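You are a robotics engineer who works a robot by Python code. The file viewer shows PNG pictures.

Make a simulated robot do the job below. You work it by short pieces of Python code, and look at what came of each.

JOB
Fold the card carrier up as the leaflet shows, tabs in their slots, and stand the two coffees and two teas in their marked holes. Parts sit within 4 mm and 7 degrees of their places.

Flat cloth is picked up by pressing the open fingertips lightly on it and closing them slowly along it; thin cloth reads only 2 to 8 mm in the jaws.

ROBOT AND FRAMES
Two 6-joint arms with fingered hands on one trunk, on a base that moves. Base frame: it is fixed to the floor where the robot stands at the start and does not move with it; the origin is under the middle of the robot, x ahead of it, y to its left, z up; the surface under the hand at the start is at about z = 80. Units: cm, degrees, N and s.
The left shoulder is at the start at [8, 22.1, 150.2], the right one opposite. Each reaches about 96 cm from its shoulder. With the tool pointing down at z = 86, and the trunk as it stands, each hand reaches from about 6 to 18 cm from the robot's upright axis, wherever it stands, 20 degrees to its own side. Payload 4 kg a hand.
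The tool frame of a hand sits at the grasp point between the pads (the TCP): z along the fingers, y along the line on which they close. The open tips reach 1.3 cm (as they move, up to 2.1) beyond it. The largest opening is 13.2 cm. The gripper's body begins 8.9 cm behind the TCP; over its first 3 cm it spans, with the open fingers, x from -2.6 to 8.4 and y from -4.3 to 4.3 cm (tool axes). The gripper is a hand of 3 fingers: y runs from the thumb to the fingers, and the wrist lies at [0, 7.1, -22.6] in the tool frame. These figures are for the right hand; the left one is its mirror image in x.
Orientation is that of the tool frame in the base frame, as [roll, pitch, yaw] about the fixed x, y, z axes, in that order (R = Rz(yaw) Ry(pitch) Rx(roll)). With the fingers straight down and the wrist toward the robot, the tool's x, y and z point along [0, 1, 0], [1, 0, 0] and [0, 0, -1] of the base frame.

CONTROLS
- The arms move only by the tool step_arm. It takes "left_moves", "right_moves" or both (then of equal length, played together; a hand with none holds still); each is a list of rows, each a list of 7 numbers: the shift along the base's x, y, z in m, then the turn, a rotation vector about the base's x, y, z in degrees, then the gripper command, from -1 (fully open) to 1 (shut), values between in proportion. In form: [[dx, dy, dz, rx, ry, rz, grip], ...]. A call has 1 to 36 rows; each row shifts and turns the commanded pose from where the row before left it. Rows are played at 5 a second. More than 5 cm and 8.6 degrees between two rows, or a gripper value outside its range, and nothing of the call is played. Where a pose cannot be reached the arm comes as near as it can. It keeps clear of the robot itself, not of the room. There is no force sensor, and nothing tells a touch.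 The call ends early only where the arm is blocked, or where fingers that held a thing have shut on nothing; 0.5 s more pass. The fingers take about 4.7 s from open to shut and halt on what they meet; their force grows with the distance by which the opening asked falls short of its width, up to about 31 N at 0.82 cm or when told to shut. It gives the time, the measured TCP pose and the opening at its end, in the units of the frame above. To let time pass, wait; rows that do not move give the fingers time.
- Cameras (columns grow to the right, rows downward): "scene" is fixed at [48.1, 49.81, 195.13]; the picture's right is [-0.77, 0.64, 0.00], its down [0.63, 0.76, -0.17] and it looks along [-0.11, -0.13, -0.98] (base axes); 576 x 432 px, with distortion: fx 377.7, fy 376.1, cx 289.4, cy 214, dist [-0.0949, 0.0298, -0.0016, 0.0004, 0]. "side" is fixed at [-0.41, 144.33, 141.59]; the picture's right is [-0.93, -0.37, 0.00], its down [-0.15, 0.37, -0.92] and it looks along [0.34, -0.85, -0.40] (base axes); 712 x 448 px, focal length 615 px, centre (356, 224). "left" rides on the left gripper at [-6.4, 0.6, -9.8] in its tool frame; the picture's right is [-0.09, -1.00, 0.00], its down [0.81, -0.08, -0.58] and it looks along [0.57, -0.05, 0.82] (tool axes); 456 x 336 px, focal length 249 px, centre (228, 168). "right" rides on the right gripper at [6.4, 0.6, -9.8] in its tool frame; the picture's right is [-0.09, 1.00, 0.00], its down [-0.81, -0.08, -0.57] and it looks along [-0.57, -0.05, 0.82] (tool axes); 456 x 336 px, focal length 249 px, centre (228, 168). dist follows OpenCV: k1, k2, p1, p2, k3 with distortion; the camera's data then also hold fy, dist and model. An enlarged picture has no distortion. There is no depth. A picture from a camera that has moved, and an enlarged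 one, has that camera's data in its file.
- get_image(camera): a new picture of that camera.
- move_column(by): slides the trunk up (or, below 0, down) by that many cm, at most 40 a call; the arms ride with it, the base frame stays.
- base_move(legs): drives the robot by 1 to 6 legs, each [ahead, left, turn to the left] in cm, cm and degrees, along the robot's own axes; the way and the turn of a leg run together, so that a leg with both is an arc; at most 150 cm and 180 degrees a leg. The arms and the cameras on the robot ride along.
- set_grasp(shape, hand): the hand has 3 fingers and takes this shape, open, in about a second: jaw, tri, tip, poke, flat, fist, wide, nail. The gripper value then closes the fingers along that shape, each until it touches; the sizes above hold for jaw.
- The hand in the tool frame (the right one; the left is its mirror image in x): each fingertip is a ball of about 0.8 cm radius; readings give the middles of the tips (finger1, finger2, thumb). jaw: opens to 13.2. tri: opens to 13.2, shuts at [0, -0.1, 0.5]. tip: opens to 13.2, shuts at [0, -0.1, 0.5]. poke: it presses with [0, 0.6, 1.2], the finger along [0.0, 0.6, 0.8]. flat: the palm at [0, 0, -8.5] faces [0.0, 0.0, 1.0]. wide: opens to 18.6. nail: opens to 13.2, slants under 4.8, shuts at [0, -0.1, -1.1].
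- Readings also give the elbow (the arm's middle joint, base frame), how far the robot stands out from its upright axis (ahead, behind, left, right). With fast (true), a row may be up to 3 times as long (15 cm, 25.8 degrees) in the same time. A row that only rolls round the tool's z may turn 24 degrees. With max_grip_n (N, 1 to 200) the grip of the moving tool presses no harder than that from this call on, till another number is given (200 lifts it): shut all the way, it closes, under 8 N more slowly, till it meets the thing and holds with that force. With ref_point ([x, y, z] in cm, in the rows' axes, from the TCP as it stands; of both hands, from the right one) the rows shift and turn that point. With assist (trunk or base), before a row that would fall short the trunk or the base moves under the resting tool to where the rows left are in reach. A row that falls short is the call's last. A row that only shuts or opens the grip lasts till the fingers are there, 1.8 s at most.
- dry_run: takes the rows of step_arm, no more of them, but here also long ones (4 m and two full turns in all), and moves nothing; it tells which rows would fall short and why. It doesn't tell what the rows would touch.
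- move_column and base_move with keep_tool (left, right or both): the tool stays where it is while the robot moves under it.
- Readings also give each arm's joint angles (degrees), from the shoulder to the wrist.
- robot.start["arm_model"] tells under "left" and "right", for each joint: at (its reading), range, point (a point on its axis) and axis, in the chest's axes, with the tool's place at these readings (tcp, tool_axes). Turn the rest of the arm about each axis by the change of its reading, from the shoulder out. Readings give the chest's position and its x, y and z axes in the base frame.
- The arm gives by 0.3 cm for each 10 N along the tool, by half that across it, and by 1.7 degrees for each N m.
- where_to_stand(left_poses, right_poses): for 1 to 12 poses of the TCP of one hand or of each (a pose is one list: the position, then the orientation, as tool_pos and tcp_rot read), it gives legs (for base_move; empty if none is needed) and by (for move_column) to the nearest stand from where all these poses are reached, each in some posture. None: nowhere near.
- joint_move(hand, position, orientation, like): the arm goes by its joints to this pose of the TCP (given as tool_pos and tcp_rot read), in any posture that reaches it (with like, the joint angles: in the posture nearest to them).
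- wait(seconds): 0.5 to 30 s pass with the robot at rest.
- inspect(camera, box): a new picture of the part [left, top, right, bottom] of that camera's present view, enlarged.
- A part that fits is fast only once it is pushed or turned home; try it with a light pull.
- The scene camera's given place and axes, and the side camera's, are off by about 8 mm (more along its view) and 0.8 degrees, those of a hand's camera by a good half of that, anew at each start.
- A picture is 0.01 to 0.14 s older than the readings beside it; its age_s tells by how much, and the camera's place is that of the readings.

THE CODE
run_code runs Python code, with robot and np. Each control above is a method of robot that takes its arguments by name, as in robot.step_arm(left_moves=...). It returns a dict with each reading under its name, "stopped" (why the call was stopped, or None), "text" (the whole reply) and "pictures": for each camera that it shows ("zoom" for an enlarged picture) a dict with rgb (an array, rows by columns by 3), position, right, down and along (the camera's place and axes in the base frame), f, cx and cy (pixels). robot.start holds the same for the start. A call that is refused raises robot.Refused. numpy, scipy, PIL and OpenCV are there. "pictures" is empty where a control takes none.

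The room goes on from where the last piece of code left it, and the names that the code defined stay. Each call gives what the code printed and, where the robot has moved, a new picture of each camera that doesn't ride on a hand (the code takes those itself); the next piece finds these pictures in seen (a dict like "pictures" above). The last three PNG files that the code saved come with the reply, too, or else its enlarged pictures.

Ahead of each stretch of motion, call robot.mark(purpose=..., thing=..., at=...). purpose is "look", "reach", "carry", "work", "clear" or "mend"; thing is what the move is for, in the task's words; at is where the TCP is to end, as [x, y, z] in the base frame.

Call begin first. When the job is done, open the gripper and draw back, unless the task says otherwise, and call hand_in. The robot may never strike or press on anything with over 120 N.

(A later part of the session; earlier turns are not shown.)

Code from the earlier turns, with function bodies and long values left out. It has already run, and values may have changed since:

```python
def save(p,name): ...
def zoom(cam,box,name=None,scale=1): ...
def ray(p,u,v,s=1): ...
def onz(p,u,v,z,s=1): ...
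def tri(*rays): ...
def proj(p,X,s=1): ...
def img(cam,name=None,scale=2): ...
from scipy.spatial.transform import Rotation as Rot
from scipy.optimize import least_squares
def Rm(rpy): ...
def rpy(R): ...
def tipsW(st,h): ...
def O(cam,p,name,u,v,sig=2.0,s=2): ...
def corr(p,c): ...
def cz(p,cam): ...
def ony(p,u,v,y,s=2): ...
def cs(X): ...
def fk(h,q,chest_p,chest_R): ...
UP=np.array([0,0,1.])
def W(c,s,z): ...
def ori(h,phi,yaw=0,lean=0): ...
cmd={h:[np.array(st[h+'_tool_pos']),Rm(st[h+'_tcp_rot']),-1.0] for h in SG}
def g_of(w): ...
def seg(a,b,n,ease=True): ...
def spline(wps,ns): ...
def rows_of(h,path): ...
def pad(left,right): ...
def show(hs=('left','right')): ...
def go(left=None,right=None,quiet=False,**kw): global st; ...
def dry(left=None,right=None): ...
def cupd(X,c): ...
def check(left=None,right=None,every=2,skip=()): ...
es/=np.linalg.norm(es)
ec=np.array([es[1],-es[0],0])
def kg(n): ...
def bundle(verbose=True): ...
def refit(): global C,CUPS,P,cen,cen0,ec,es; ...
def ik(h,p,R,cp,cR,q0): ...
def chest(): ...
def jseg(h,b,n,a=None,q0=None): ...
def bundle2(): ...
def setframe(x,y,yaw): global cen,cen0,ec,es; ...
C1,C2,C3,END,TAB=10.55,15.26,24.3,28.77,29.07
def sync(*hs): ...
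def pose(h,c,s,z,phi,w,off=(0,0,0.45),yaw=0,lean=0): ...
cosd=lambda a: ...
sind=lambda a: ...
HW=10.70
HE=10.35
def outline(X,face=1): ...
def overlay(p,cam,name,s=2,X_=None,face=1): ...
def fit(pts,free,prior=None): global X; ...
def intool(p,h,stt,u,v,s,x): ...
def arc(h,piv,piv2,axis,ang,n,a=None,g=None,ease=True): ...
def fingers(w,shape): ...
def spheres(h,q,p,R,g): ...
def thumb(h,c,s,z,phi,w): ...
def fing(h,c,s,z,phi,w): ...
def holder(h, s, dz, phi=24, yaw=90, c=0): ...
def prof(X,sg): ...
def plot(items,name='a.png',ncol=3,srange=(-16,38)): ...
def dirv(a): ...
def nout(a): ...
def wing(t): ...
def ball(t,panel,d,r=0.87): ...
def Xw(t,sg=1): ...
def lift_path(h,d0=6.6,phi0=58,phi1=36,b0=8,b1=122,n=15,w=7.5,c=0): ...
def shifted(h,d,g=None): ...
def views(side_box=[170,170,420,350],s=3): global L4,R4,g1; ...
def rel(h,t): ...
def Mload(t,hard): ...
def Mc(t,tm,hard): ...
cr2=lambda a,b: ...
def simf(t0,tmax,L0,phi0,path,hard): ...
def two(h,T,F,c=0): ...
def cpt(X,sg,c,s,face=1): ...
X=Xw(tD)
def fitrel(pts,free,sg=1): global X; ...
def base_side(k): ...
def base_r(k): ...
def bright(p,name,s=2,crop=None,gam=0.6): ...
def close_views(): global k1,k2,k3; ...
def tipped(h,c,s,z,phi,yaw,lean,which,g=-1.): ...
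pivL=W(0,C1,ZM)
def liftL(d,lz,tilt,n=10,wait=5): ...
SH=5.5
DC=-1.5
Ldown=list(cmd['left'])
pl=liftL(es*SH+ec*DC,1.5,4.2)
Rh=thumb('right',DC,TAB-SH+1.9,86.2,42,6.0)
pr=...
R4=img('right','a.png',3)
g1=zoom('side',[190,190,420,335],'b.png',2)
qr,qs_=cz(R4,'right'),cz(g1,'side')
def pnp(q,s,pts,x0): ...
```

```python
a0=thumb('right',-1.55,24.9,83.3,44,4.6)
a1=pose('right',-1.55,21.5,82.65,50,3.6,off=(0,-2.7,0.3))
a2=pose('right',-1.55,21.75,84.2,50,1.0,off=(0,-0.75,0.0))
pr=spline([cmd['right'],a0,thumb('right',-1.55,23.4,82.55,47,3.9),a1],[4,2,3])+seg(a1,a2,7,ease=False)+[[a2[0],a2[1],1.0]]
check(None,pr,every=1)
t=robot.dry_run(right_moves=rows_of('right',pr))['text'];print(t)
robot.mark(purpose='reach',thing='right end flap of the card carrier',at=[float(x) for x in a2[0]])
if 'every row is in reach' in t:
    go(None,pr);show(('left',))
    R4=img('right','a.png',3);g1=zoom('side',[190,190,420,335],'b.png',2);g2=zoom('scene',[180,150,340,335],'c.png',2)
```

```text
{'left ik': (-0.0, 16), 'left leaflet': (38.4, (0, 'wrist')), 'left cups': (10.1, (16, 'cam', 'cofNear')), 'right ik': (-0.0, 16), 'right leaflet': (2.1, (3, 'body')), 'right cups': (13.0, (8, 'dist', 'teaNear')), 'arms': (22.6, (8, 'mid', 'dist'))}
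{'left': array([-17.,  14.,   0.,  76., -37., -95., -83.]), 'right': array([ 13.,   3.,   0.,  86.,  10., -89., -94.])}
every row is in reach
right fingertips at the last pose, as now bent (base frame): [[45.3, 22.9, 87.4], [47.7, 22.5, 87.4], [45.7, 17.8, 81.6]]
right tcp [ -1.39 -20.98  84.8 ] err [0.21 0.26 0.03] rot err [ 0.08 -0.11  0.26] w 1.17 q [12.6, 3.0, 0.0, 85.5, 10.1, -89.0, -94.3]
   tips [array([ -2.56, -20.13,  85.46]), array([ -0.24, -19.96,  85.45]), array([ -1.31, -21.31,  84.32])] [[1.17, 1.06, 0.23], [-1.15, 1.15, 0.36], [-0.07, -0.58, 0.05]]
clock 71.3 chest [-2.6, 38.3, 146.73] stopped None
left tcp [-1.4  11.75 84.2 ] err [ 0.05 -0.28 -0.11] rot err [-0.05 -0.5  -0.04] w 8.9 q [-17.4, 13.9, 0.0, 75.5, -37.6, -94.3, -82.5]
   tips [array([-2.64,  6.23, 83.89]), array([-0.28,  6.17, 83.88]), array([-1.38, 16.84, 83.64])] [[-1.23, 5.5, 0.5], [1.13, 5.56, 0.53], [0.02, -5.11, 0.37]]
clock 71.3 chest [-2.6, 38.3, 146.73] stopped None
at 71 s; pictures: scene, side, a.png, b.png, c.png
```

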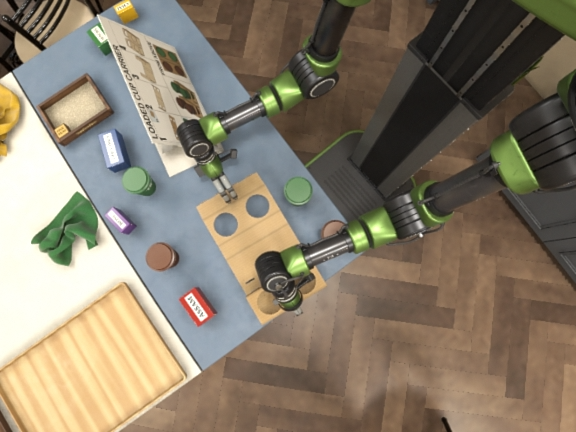

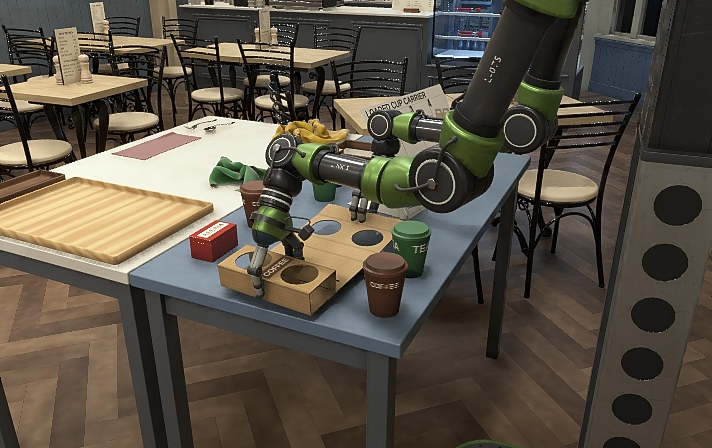

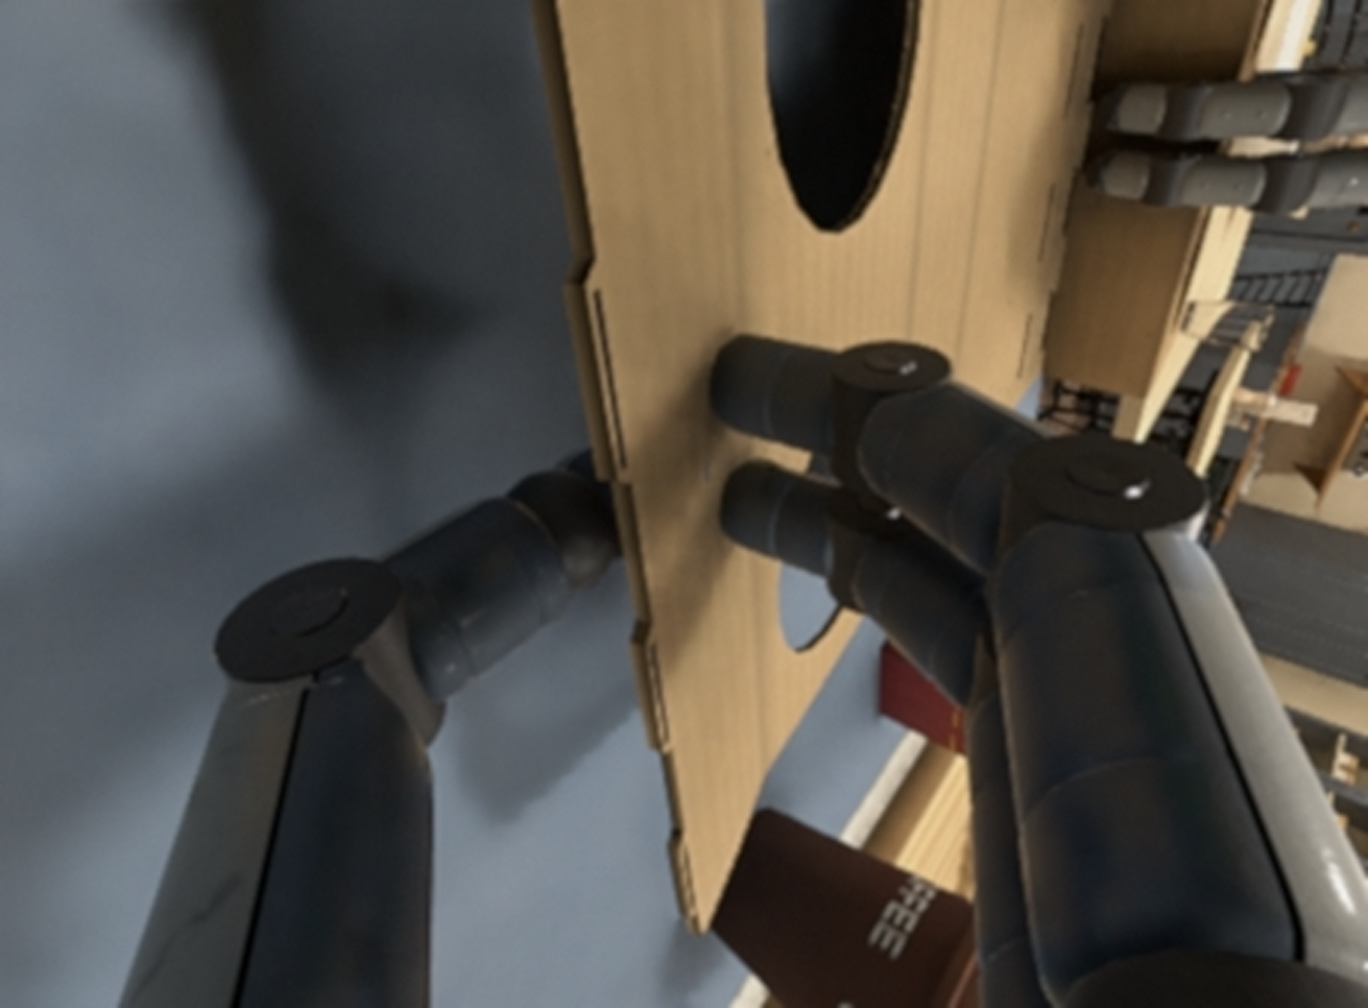

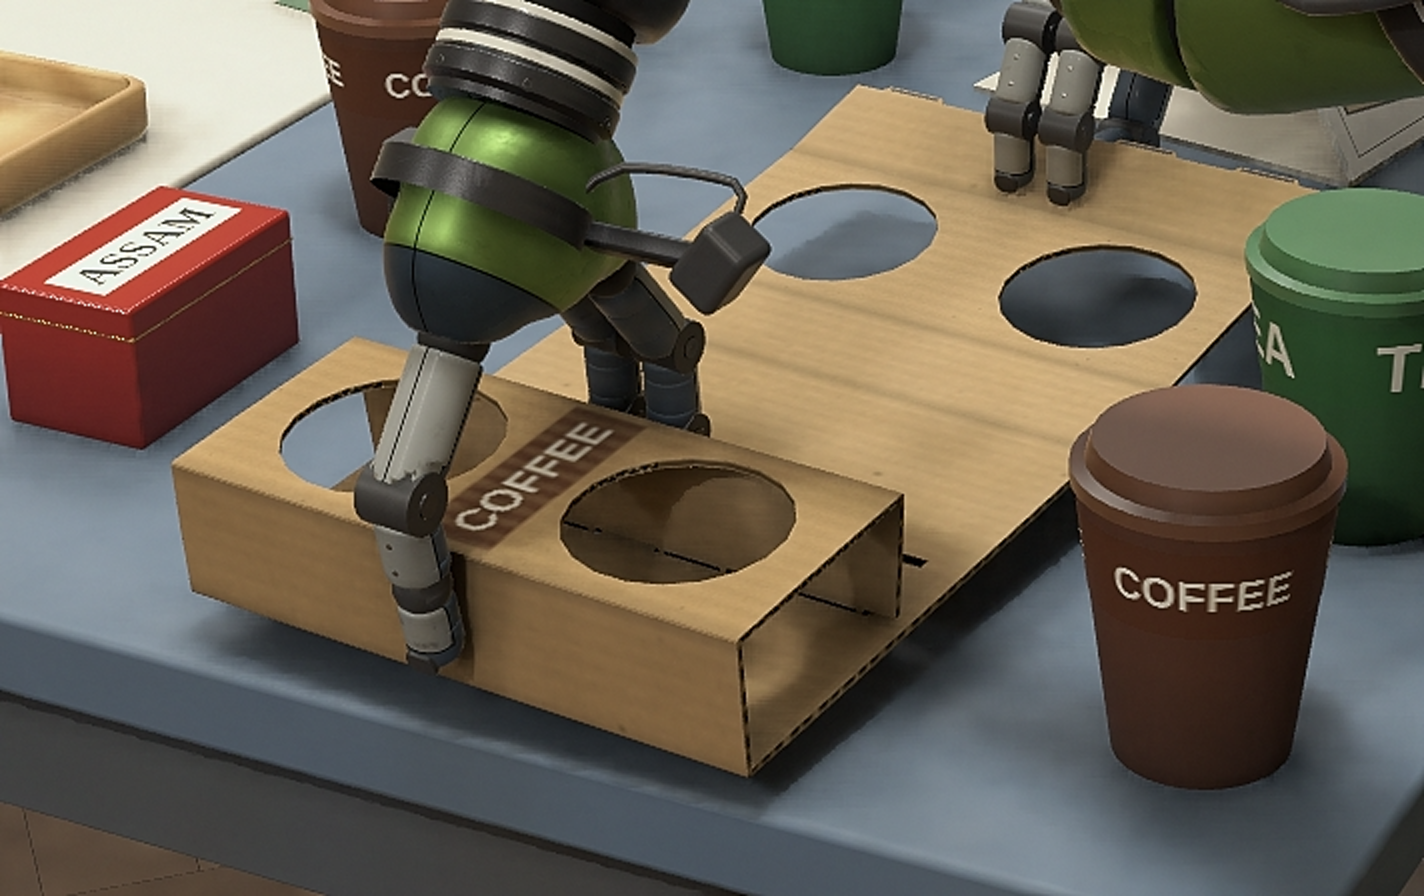

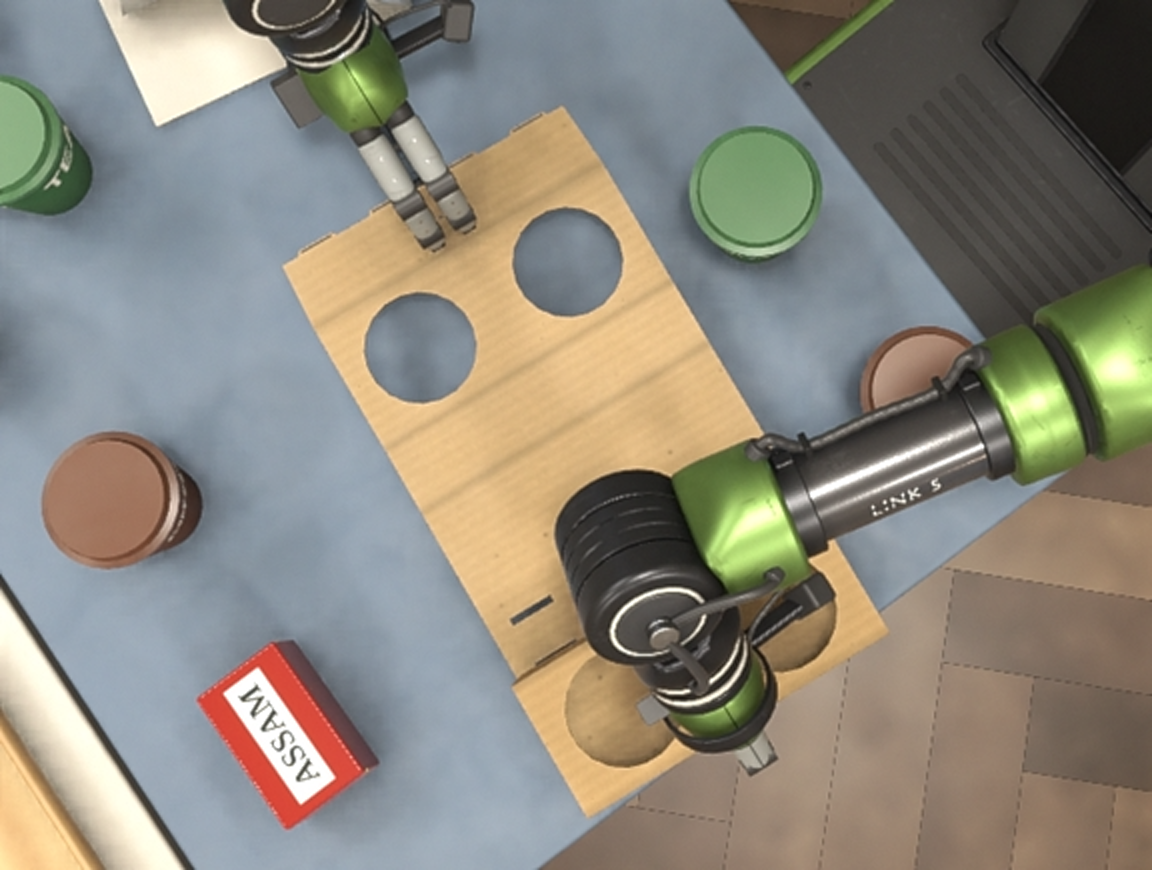

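```python
k1=zoom('side',[280,260,345,318]);bright(k1,'a.png');k3=zoom('left',[40,20,200,140]);bright(k3,'b.png');k2=zoom('right',[310,0,420,135]);bright(k2,'c.png',3)
qr,qs_,qc=cz(R4,'right'),cz(g1,'side'),cz(g2,'scene')
for nm,a,b,c_ in(('corner',(703,933),(859,85),(283,267)),('c3 far',(768,772),(795,147),(314,326))):
    x,e=tri(ray(qr,*a,3),ray(qs_,*b,2),ray(qc,*c_,2));print(nm,cs(x),e)
for nm,b,c_ in(('far hole',(844,232),(420,347)),('near hole',(1098,296),(567,262)),('L c2 near',(739,643),(887,630)),('L c2 far',(172,462),(588,816)),('L c3 far',(357,338),(513,687))):
    x,e=tri(ray(qs_,*b,2),ray(qc,*c_,2));print(nm,cs(x),e)
```

```text
corner [  8.84 -23.26  85.87] [0.03, 0.03, 0.05]
c3 far [  9.13 -19.11  84.63] [0.05, 0.02, 0.05]
far hole [  4.02 -14.61  83.88] [0.01, 0.01]
near hole [ -6.95 -14.54  83.84] [0.01, 0.01]
L c2 near [-12.12  16.09  86.18] [0.02, 0.02]
L c2 far [ 9.28 16.14 86.47] [0.08, 0.08]
L c3 far [ 9.22  7.17 87.14] [0.01, 0.01]
at 71 s; pictures: a.png, b.png, c.png
```

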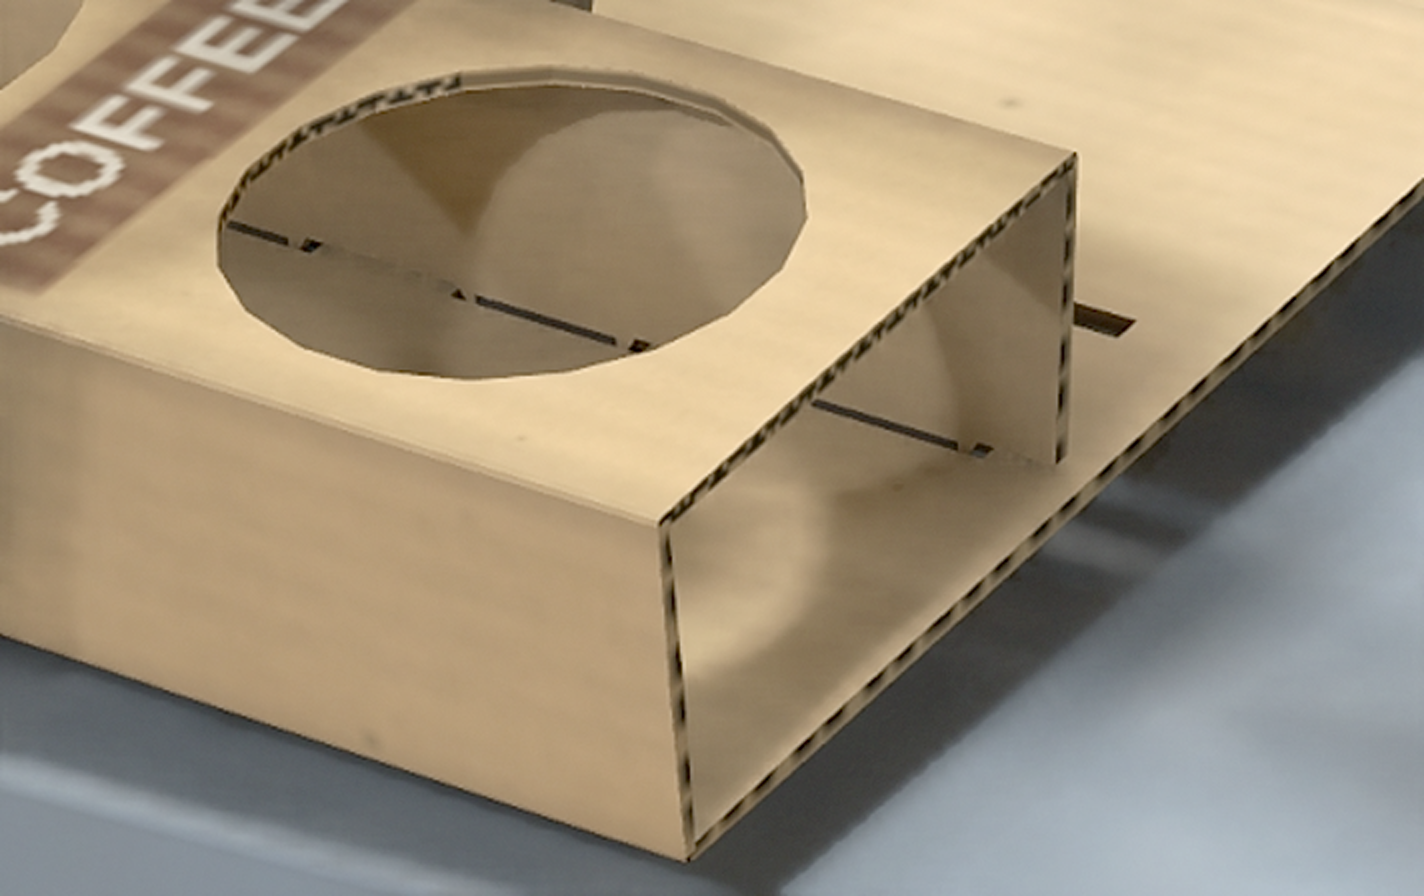

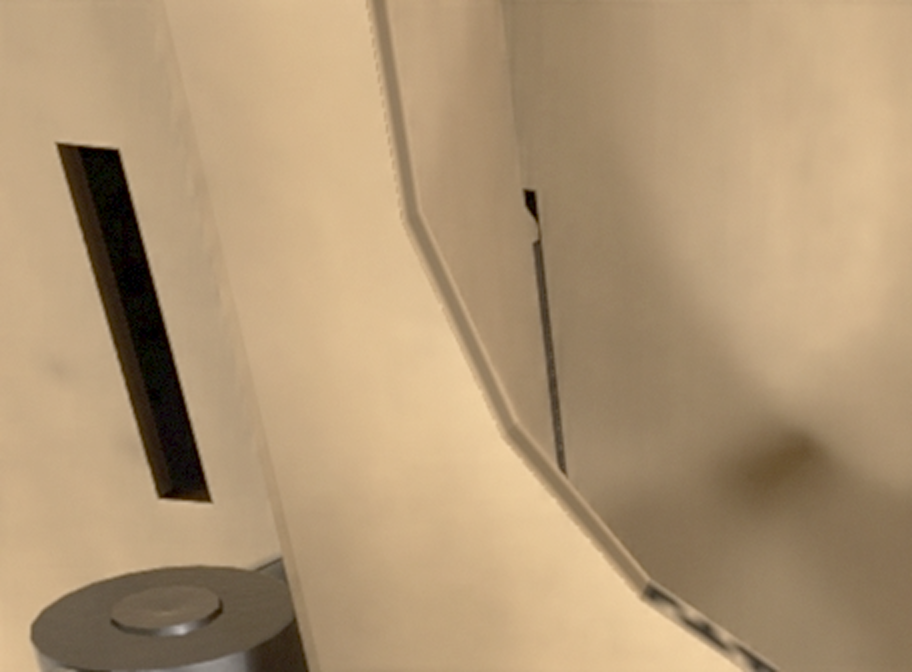

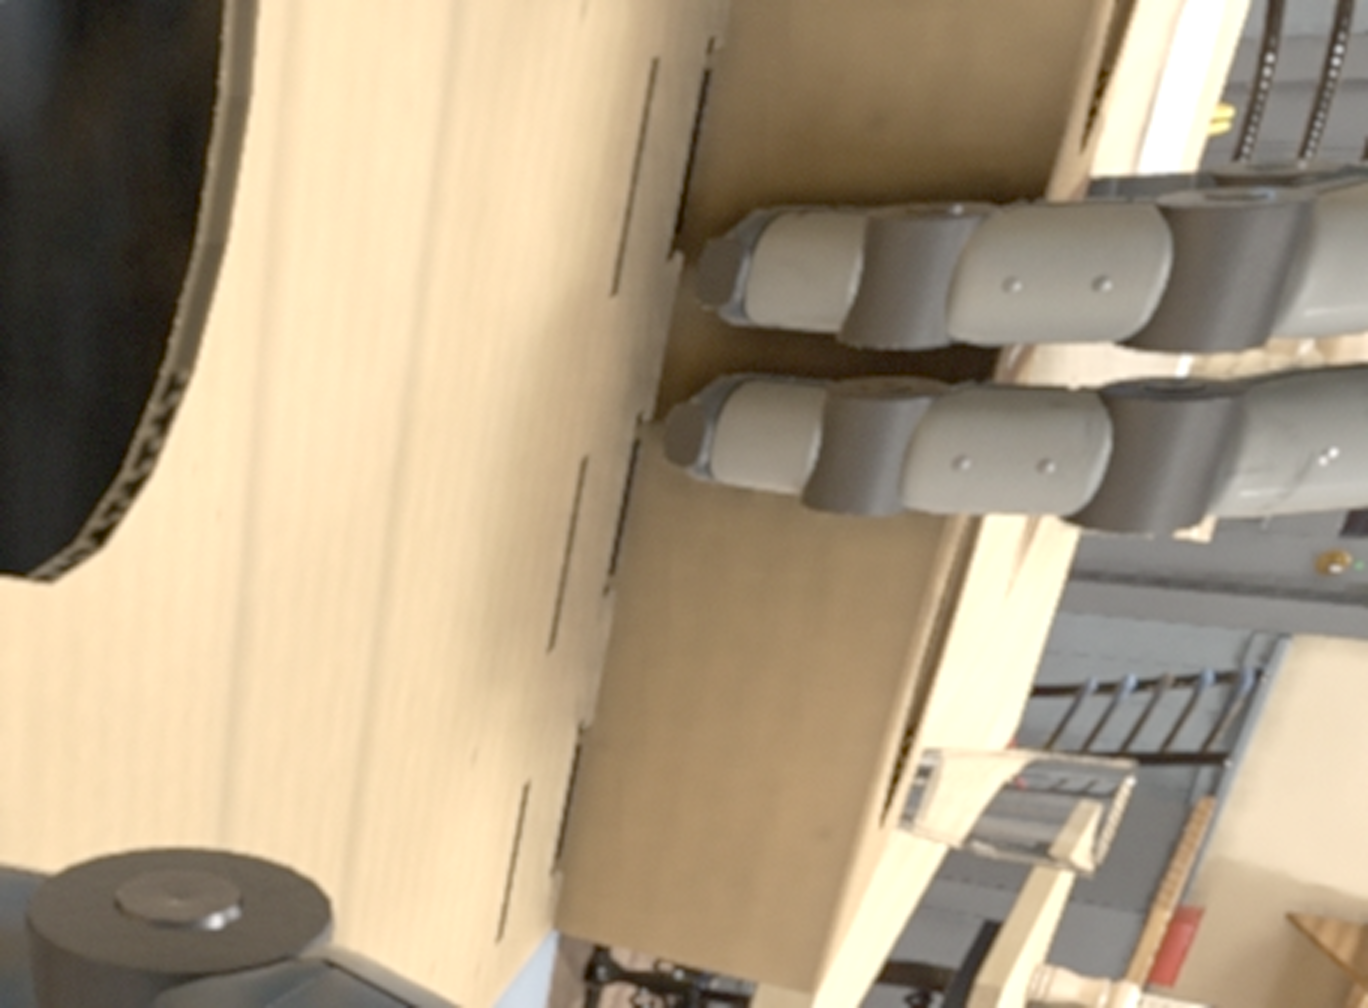

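```python
import inspect as _i
show()
print({h:(np.round(cs(cmd[h][0]),2),cmd[h][2]) for h in cmd})
print(cs(Ldown[0]),Ldown[2])
```

```text
left tcp [-1.4  11.75 84.2 ] err [ 0.05 -0.28 -0.11] rot err [-0.05 -0.5  -0.04] w 8.9 q [-17.4, 13.9, 0.0, 75.5, -37.6, -94.3, -82.5]
   tips [array([-2.64,  6.23, 83.89]), array([-0.28,  6.17, 83.88]), array([-1.38, 16.84, 83.64])] [[-1.23, 5.5, 0.5], [1.13, 5.56, 0.53], [0.02, -5.11, 0.37]]
right tcp [ -1.39 -20.98  84.8 ] err [0.21 0.26 0.03] rot err [ 0.08 -0.11  0.26] w 1.17 q [12.6, 3.0, 0.0, 85.5, 10.1, -89.0, -94.3]
   tips [array([ -2.56, -20.13,  85.46]), array([ -0.24, -19.96,  85.45]), array([ -1.31, -21.31,  84.32])] [[1.17, 1.06, 0.23], [-1.15, 1.15, 0.36], [-0.07, -0.58, 0.05]]
clock 71.3 chest [-2.6, 38.3, 146.73] stopped None
{'left': (array([-1.5 , 12.01, 84.31]), -0.3181818181818181), 'right': (array([ -1.55, -21.27,  84.77]), 1.0)}
[-0.    6.33 82.51] -0.3181818181818181
at 71 s; pictures: none, as the robot has not moved
```

```python
p1=img('scene','a.png',2);p2=zoom('side',[150,150,430,350],'b.png');p3=img('right','c.png',2)
```

```text
at 71 s; pictures: a.png, b.png, c.png
```

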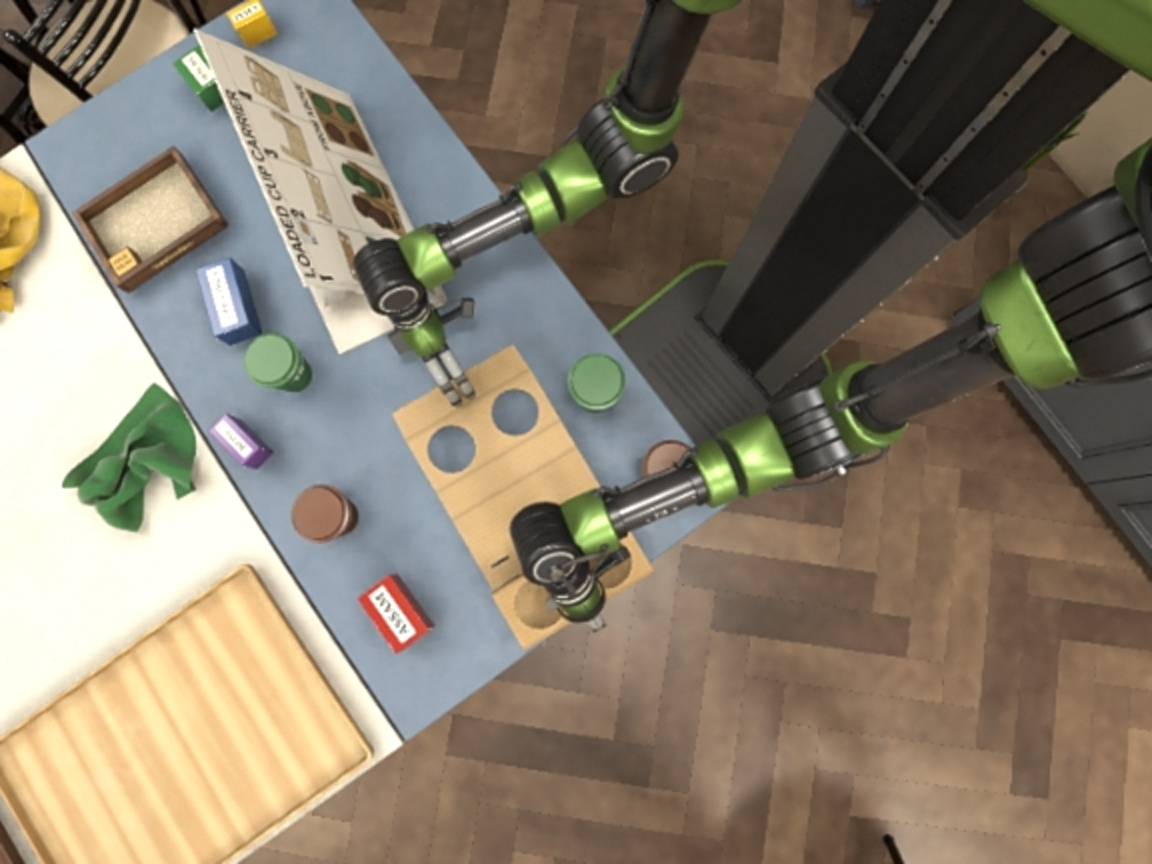

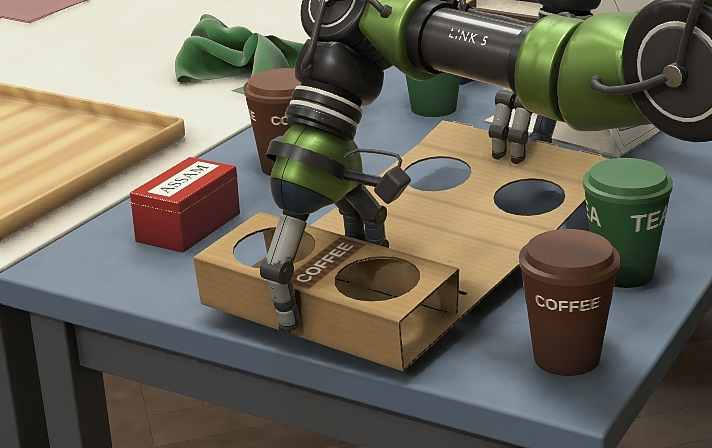

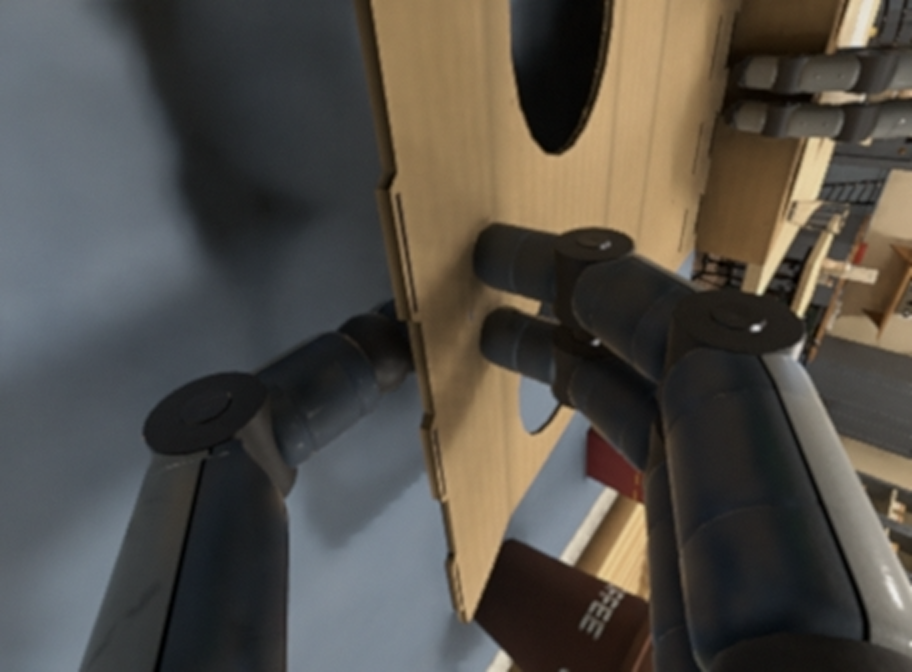

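```python
n=11
Lhome=[Ldown[0]-UP*0.42,Ldown[1],Ldown[2]]
Lp=seg(cmd['left'],[Ldown[0]-UP*0.2,Ldown[1],Ldown[2]],n)+[Lhome]
a=[cmd['right'][0]+0.62*es+0.1*ec,cmd['right'][1],1.0]
piv=W(-1.45,-19.08+0.36,84.5);piv2=W(0.03,-24.27,80.43)
Rp=arc('right',piv,piv2,-ec,36,n,a=a);Rp+=[Rp[-1]]
for p in Rp: 
    th=p[0]+p[1]@np.array([0,-.58,.05]);kn=p[0]+p[1]@np.array([0,-4.6,-6]);print(cs(p[0]),cs(th),cs(kn),np.degrees(np.arctan2(p[1][:,2]@es,-p[1][2,2])))
check(Lp,Rp);dry(Lp,Rp)
```

```text
[ -1.38 -20.9   84.64] [ -1.38 -21.25  84.17] [ -1.38 -28.44  85.2 ] 48.309541697971454
[ -1.27 -21.29  84.43] [ -1.27 -21.66  83.98] [ -1.27 -28.8   85.33] 45.669722013523675
[ -1.13 -21.78  84.16] [ -1.13 -22.18  83.73] [ -1.13 -29.22  85.5 ] 42.29151014274982
[ -0.97 -22.34  83.84] [ -0.97 -22.77  83.44] [ -0.97 -29.68  85.69] 38.38587528174307
[ -0.8  -22.94  83.5 ] [ -0.8  -23.39  83.13] [ -0.8  -30.12  85.88] 34.163786626596554
[ -0.62 -23.54  83.14] [ -0.62 -24.02  82.81] [ -0.62 -30.52  86.06] 29.836213373403456
[ -0.45 -24.12  82.79] [ -0.45 -24.62  82.49] [ -0.45 -30.86  86.21] 25.61412471825695
[ -0.29 -24.65  82.46] [ -0.29 -25.17  82.2 ] [ -0.29 -31.14  86.33] 21.708489857250193
[ -0.15 -25.1   82.17] [ -0.15 -25.63  81.94] [ -0.15 -31.35  86.41] 18.33027798647633
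[ -0.04 -25.45  81.93] [ -0.04 -25.99  81.73] [ -0.04 -31.5   86.47] 15.690458302028556
[  0.03 -25.67  81.79] [  0.03 -26.22  81.6 ] [  0.03 -31.58  86.49] 14.0
[  0.03 -25.67  81.79] [  0.03 -26.22  81.6 ] [  0.03 -31.58  86.49] 14.0
{'left ik': (-0.0, 11), 'left leaflet': (30.9, (11, 'wrist')), 'left cups': (9.1, (6, 'cam', 'cofNear')), 'right ik': (-0.0, 11), 'right leaflet': (3.1, (2, 'body')), 'right cups': (14.0, (0, 'dist', 'teaNear')), 'arms': (11.9, (10, 'wrist', 'wrist'))}
{'left': array([-25.,  20.,   0.,  62., -40., -95., -73.]), 'right': array([ -1.,   6.,   0.,  83., -26., -94., -81.])}
left 12 max step 0.746288666175791 0.5048835462058602
right 12 max step 0.7226425677139989 4.327573253193094
every row is in reach
left fingertips at the last pose, as now bent (base frame): [[49.8, 41.7, 81.4], [52.1, 41.3, 81.4], [52.6, 52.0, 81.9]]
right fingertips at the last pose, as now bent (base frame): [[45.9, 16.7, 81.8], [48.3, 16.3, 81.8], [46.8, 14.8, 81.7]]
at 71 s; pictures: scene, side
```

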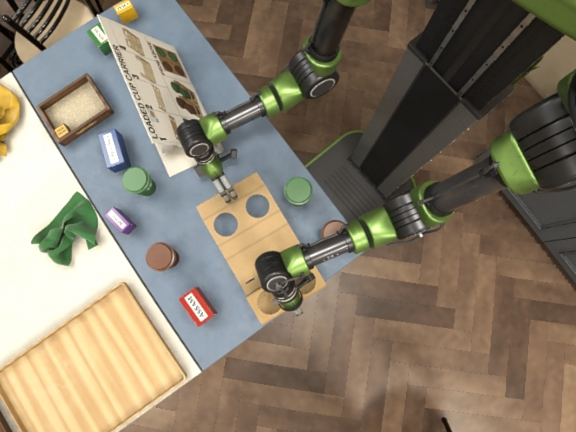

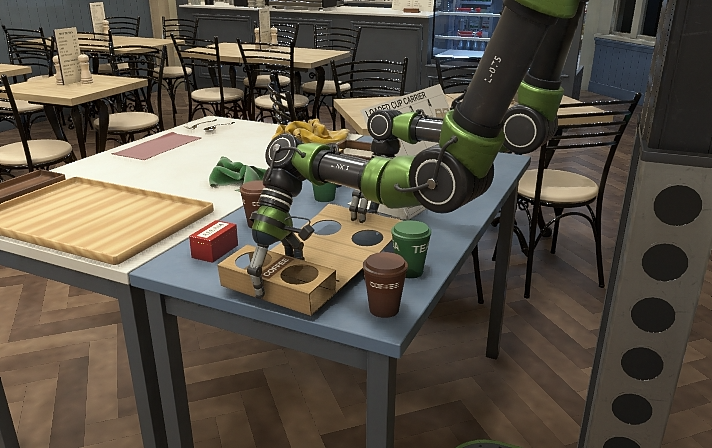

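```python
robot.mark(purpose='carry',thing='card carrier (set down, right end flap turning up)',at=[float(v) for v in Rp[-1][0]])
go(Lp,Rp)
X[:3]=[50.85,40.74,-8.96];X[6:9]=[0,1.5,52]
print(X)
views([170,170,420,350],2)
```

```text
left tcp [ 0.01  6.24 82.1 ] err [-0.   -0.09  0.01] rot err [ 0.29 -0.25  0.16] w 8.62 q [-25.3, 20.5, 0.0, 61.5, -40.5, -94.8, -72.2]
   tips [array([-1.16,  1.15, 81.35]), array([ 1.26,  1.23, 81.38]), array([ 0.03, 11.53, 81.87])] [[-1.19, 5.11, 0.53], [1.23, 5.04, 0.51], [0.03, -5.28, 0.45]]
right tcp [ -0.11 -25.63  81.94] err [-0.13  0.06  0.15] rot err [0.13 0.18 0.36] w 1.15 q [-0.7, 6.1, 0.0, 83.1, -25.6, -93.3, -81.4]
   tips [array([ -1.34, -24.62,  81.88]), array([  1.06, -24.57,  81.89]), array([ -0.03, -26.18,  81.75])] [[1.23, 0.97, 0.31], [-1.17, 1.01, 0.3], [-0.07, -0.58, 0.05]]
clock 74.1 chest [-2.61, 38.32, 146.73] stopped None
[50.85 40.74 -8.96 89.   91.   89.5   0.    1.5  52.  ]
at 74 s; pictures: scene, side, a.png, b.png, c.png
```

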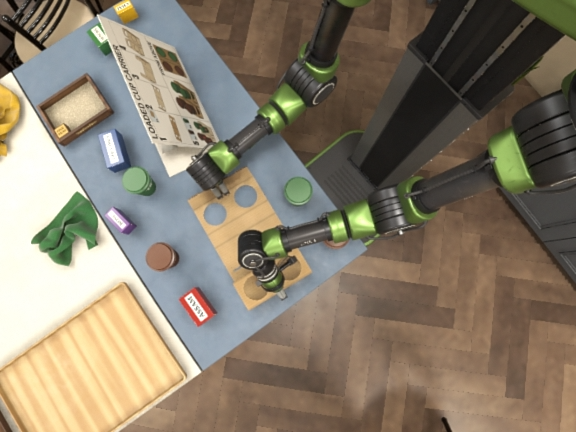

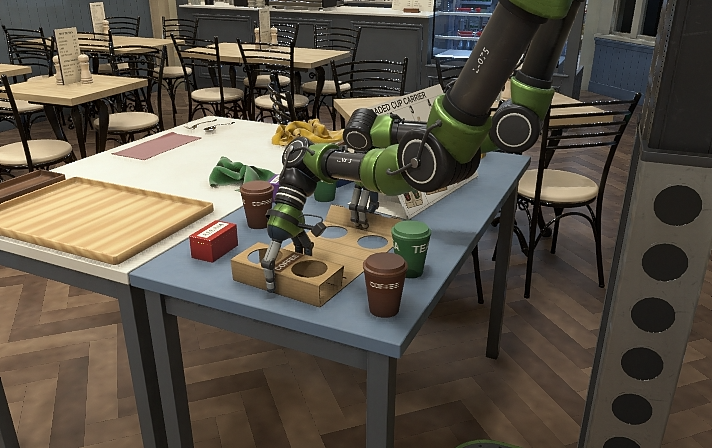

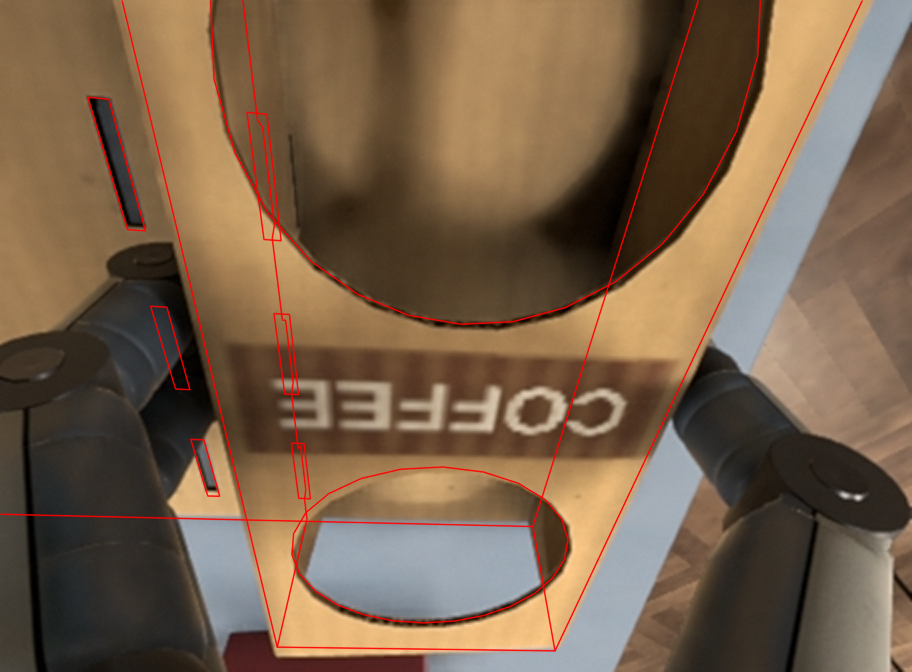

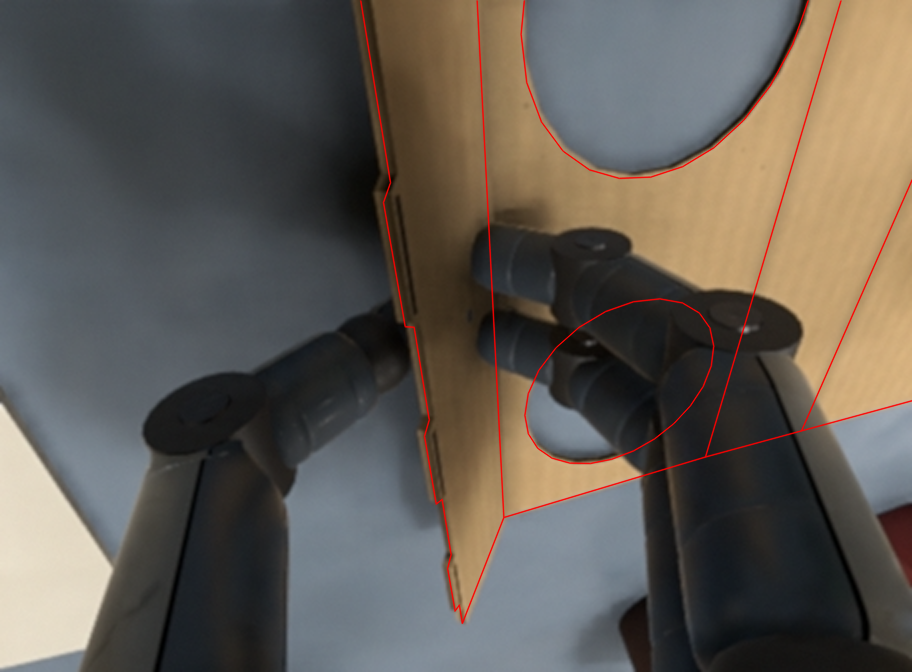

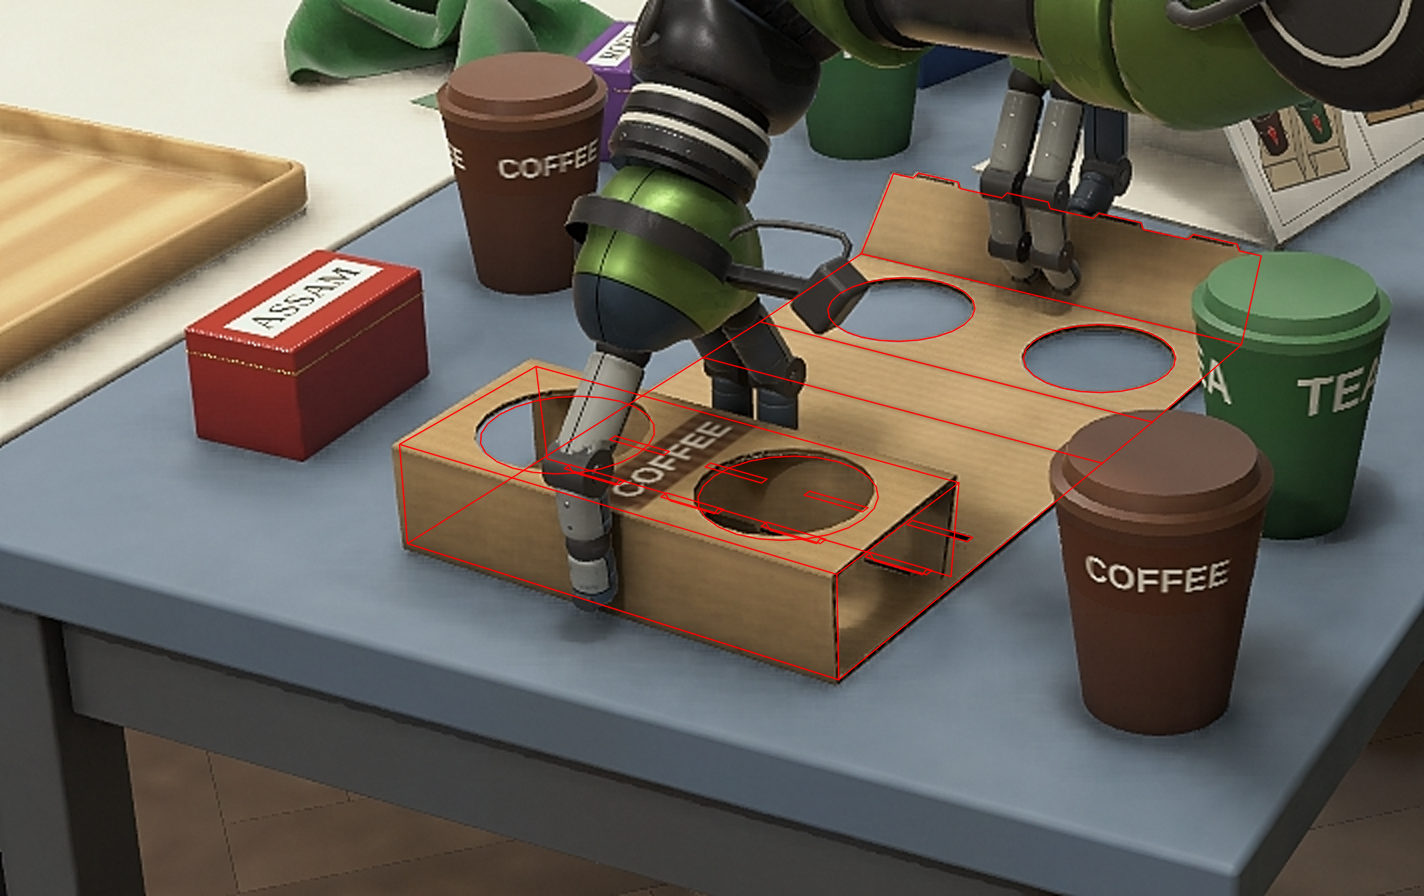

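```python
old=(k1,k3)
k1=zoom('side',[305,250,365,310]);bright(k1,'a.png');k3=zoom('left',[90,30,210,140]);bright(k3,'c.png');k2=zoom('right',[330,60,456,200]);bright(k2,'b.png')
```

```text
at 74 s; pictures: a.png, c.png, b.png
```

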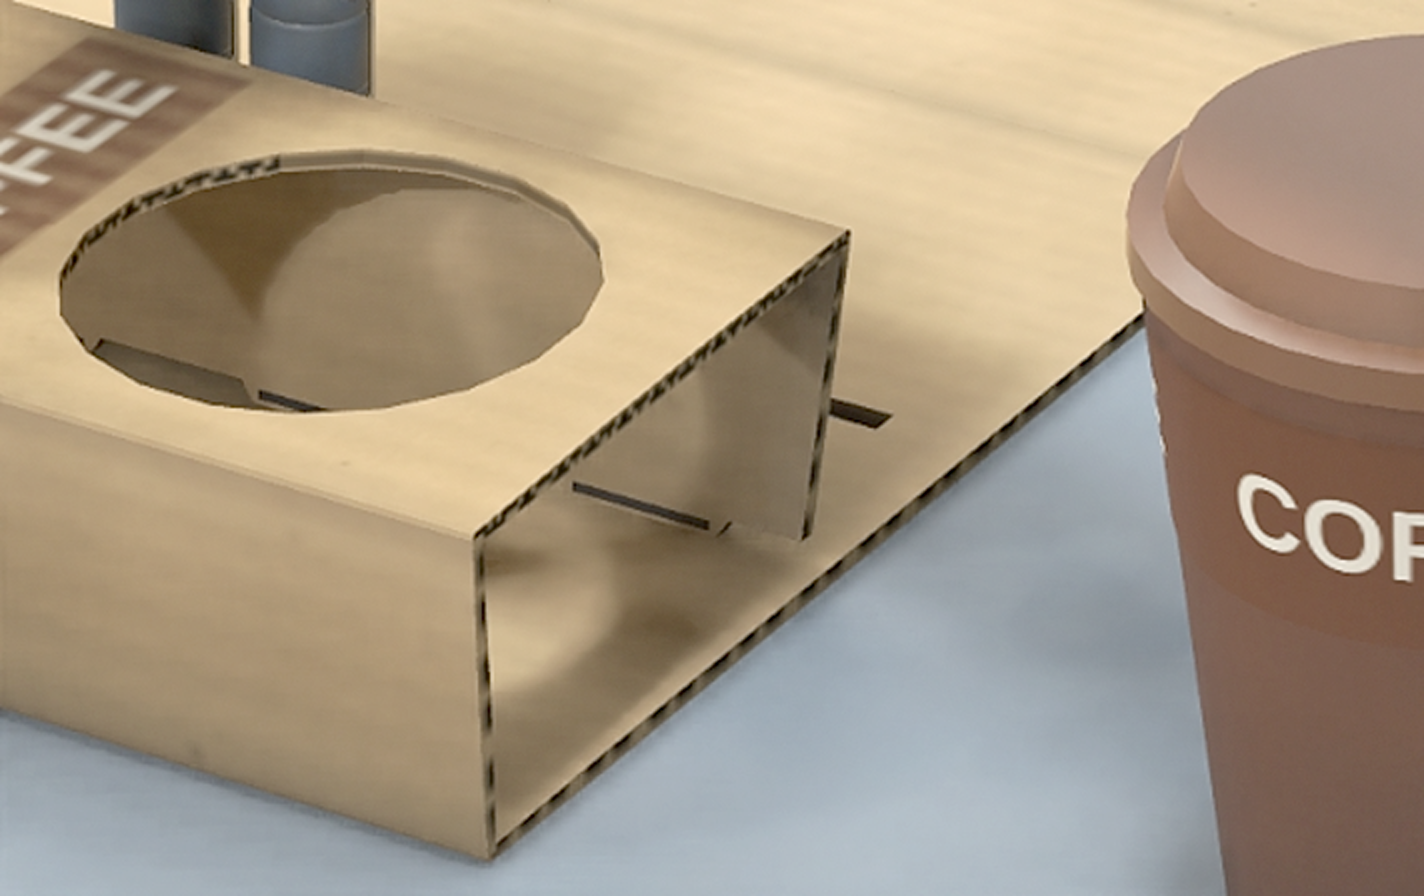

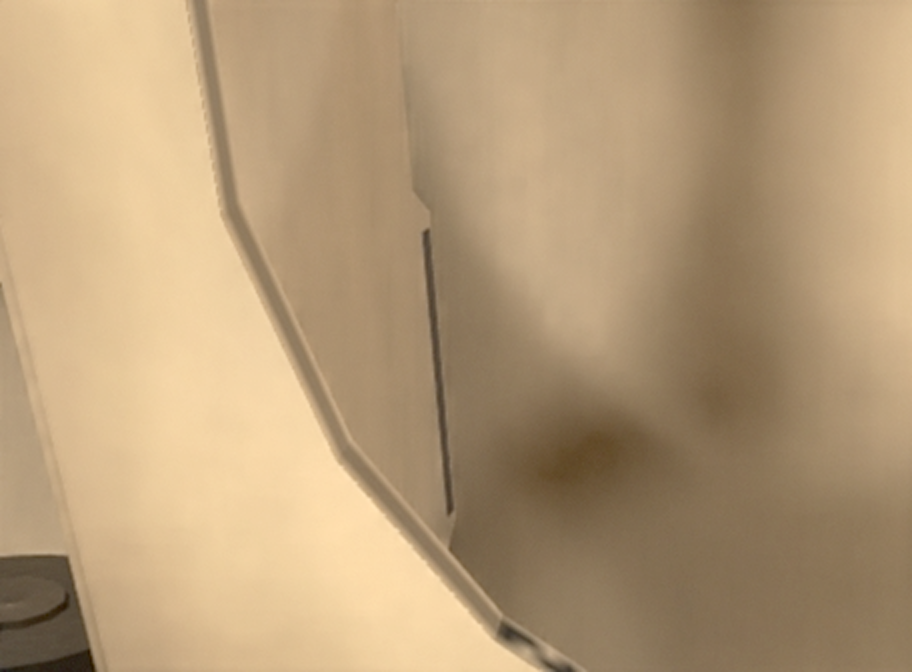

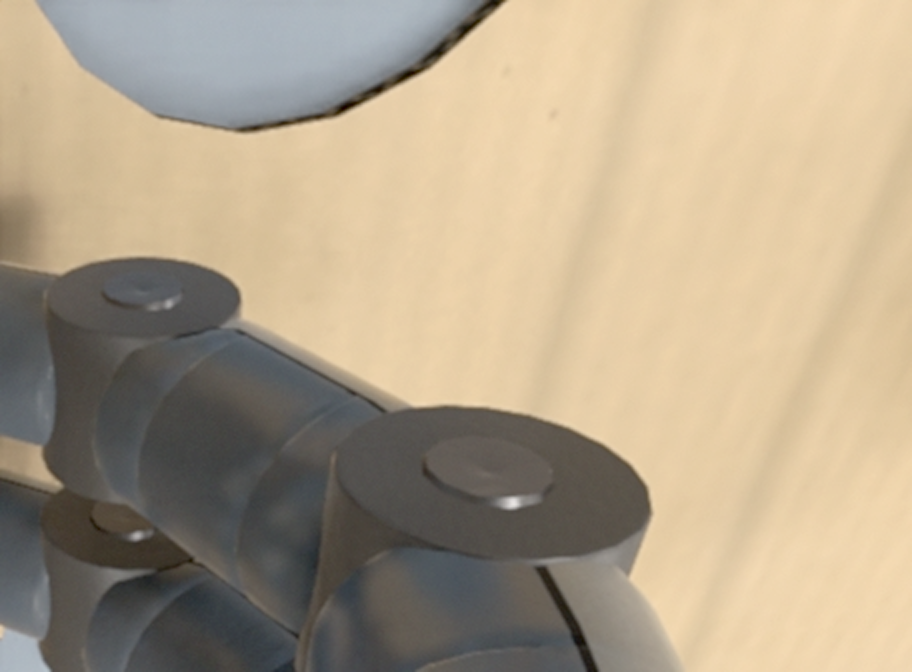

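```python
bright(old[0],'a.png');bright(old[1],'b.png');print(cs(np.array(old[1]['position'])),cs(np.array(k3['position'])))
k4=zoom('right',[170,80,240,170]);bright(k4,'c.png')
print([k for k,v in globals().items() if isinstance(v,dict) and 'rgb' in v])
```

```text
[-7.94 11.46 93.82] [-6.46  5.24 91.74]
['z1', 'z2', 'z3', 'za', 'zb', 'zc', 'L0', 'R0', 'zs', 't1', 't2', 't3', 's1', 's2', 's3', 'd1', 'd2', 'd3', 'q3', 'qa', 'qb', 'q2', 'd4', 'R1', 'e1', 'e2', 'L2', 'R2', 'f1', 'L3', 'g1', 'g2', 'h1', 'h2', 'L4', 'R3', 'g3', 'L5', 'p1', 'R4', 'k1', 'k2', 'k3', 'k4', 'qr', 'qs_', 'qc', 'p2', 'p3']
at 74 s; pictures: a.png, b.png, c.png
```

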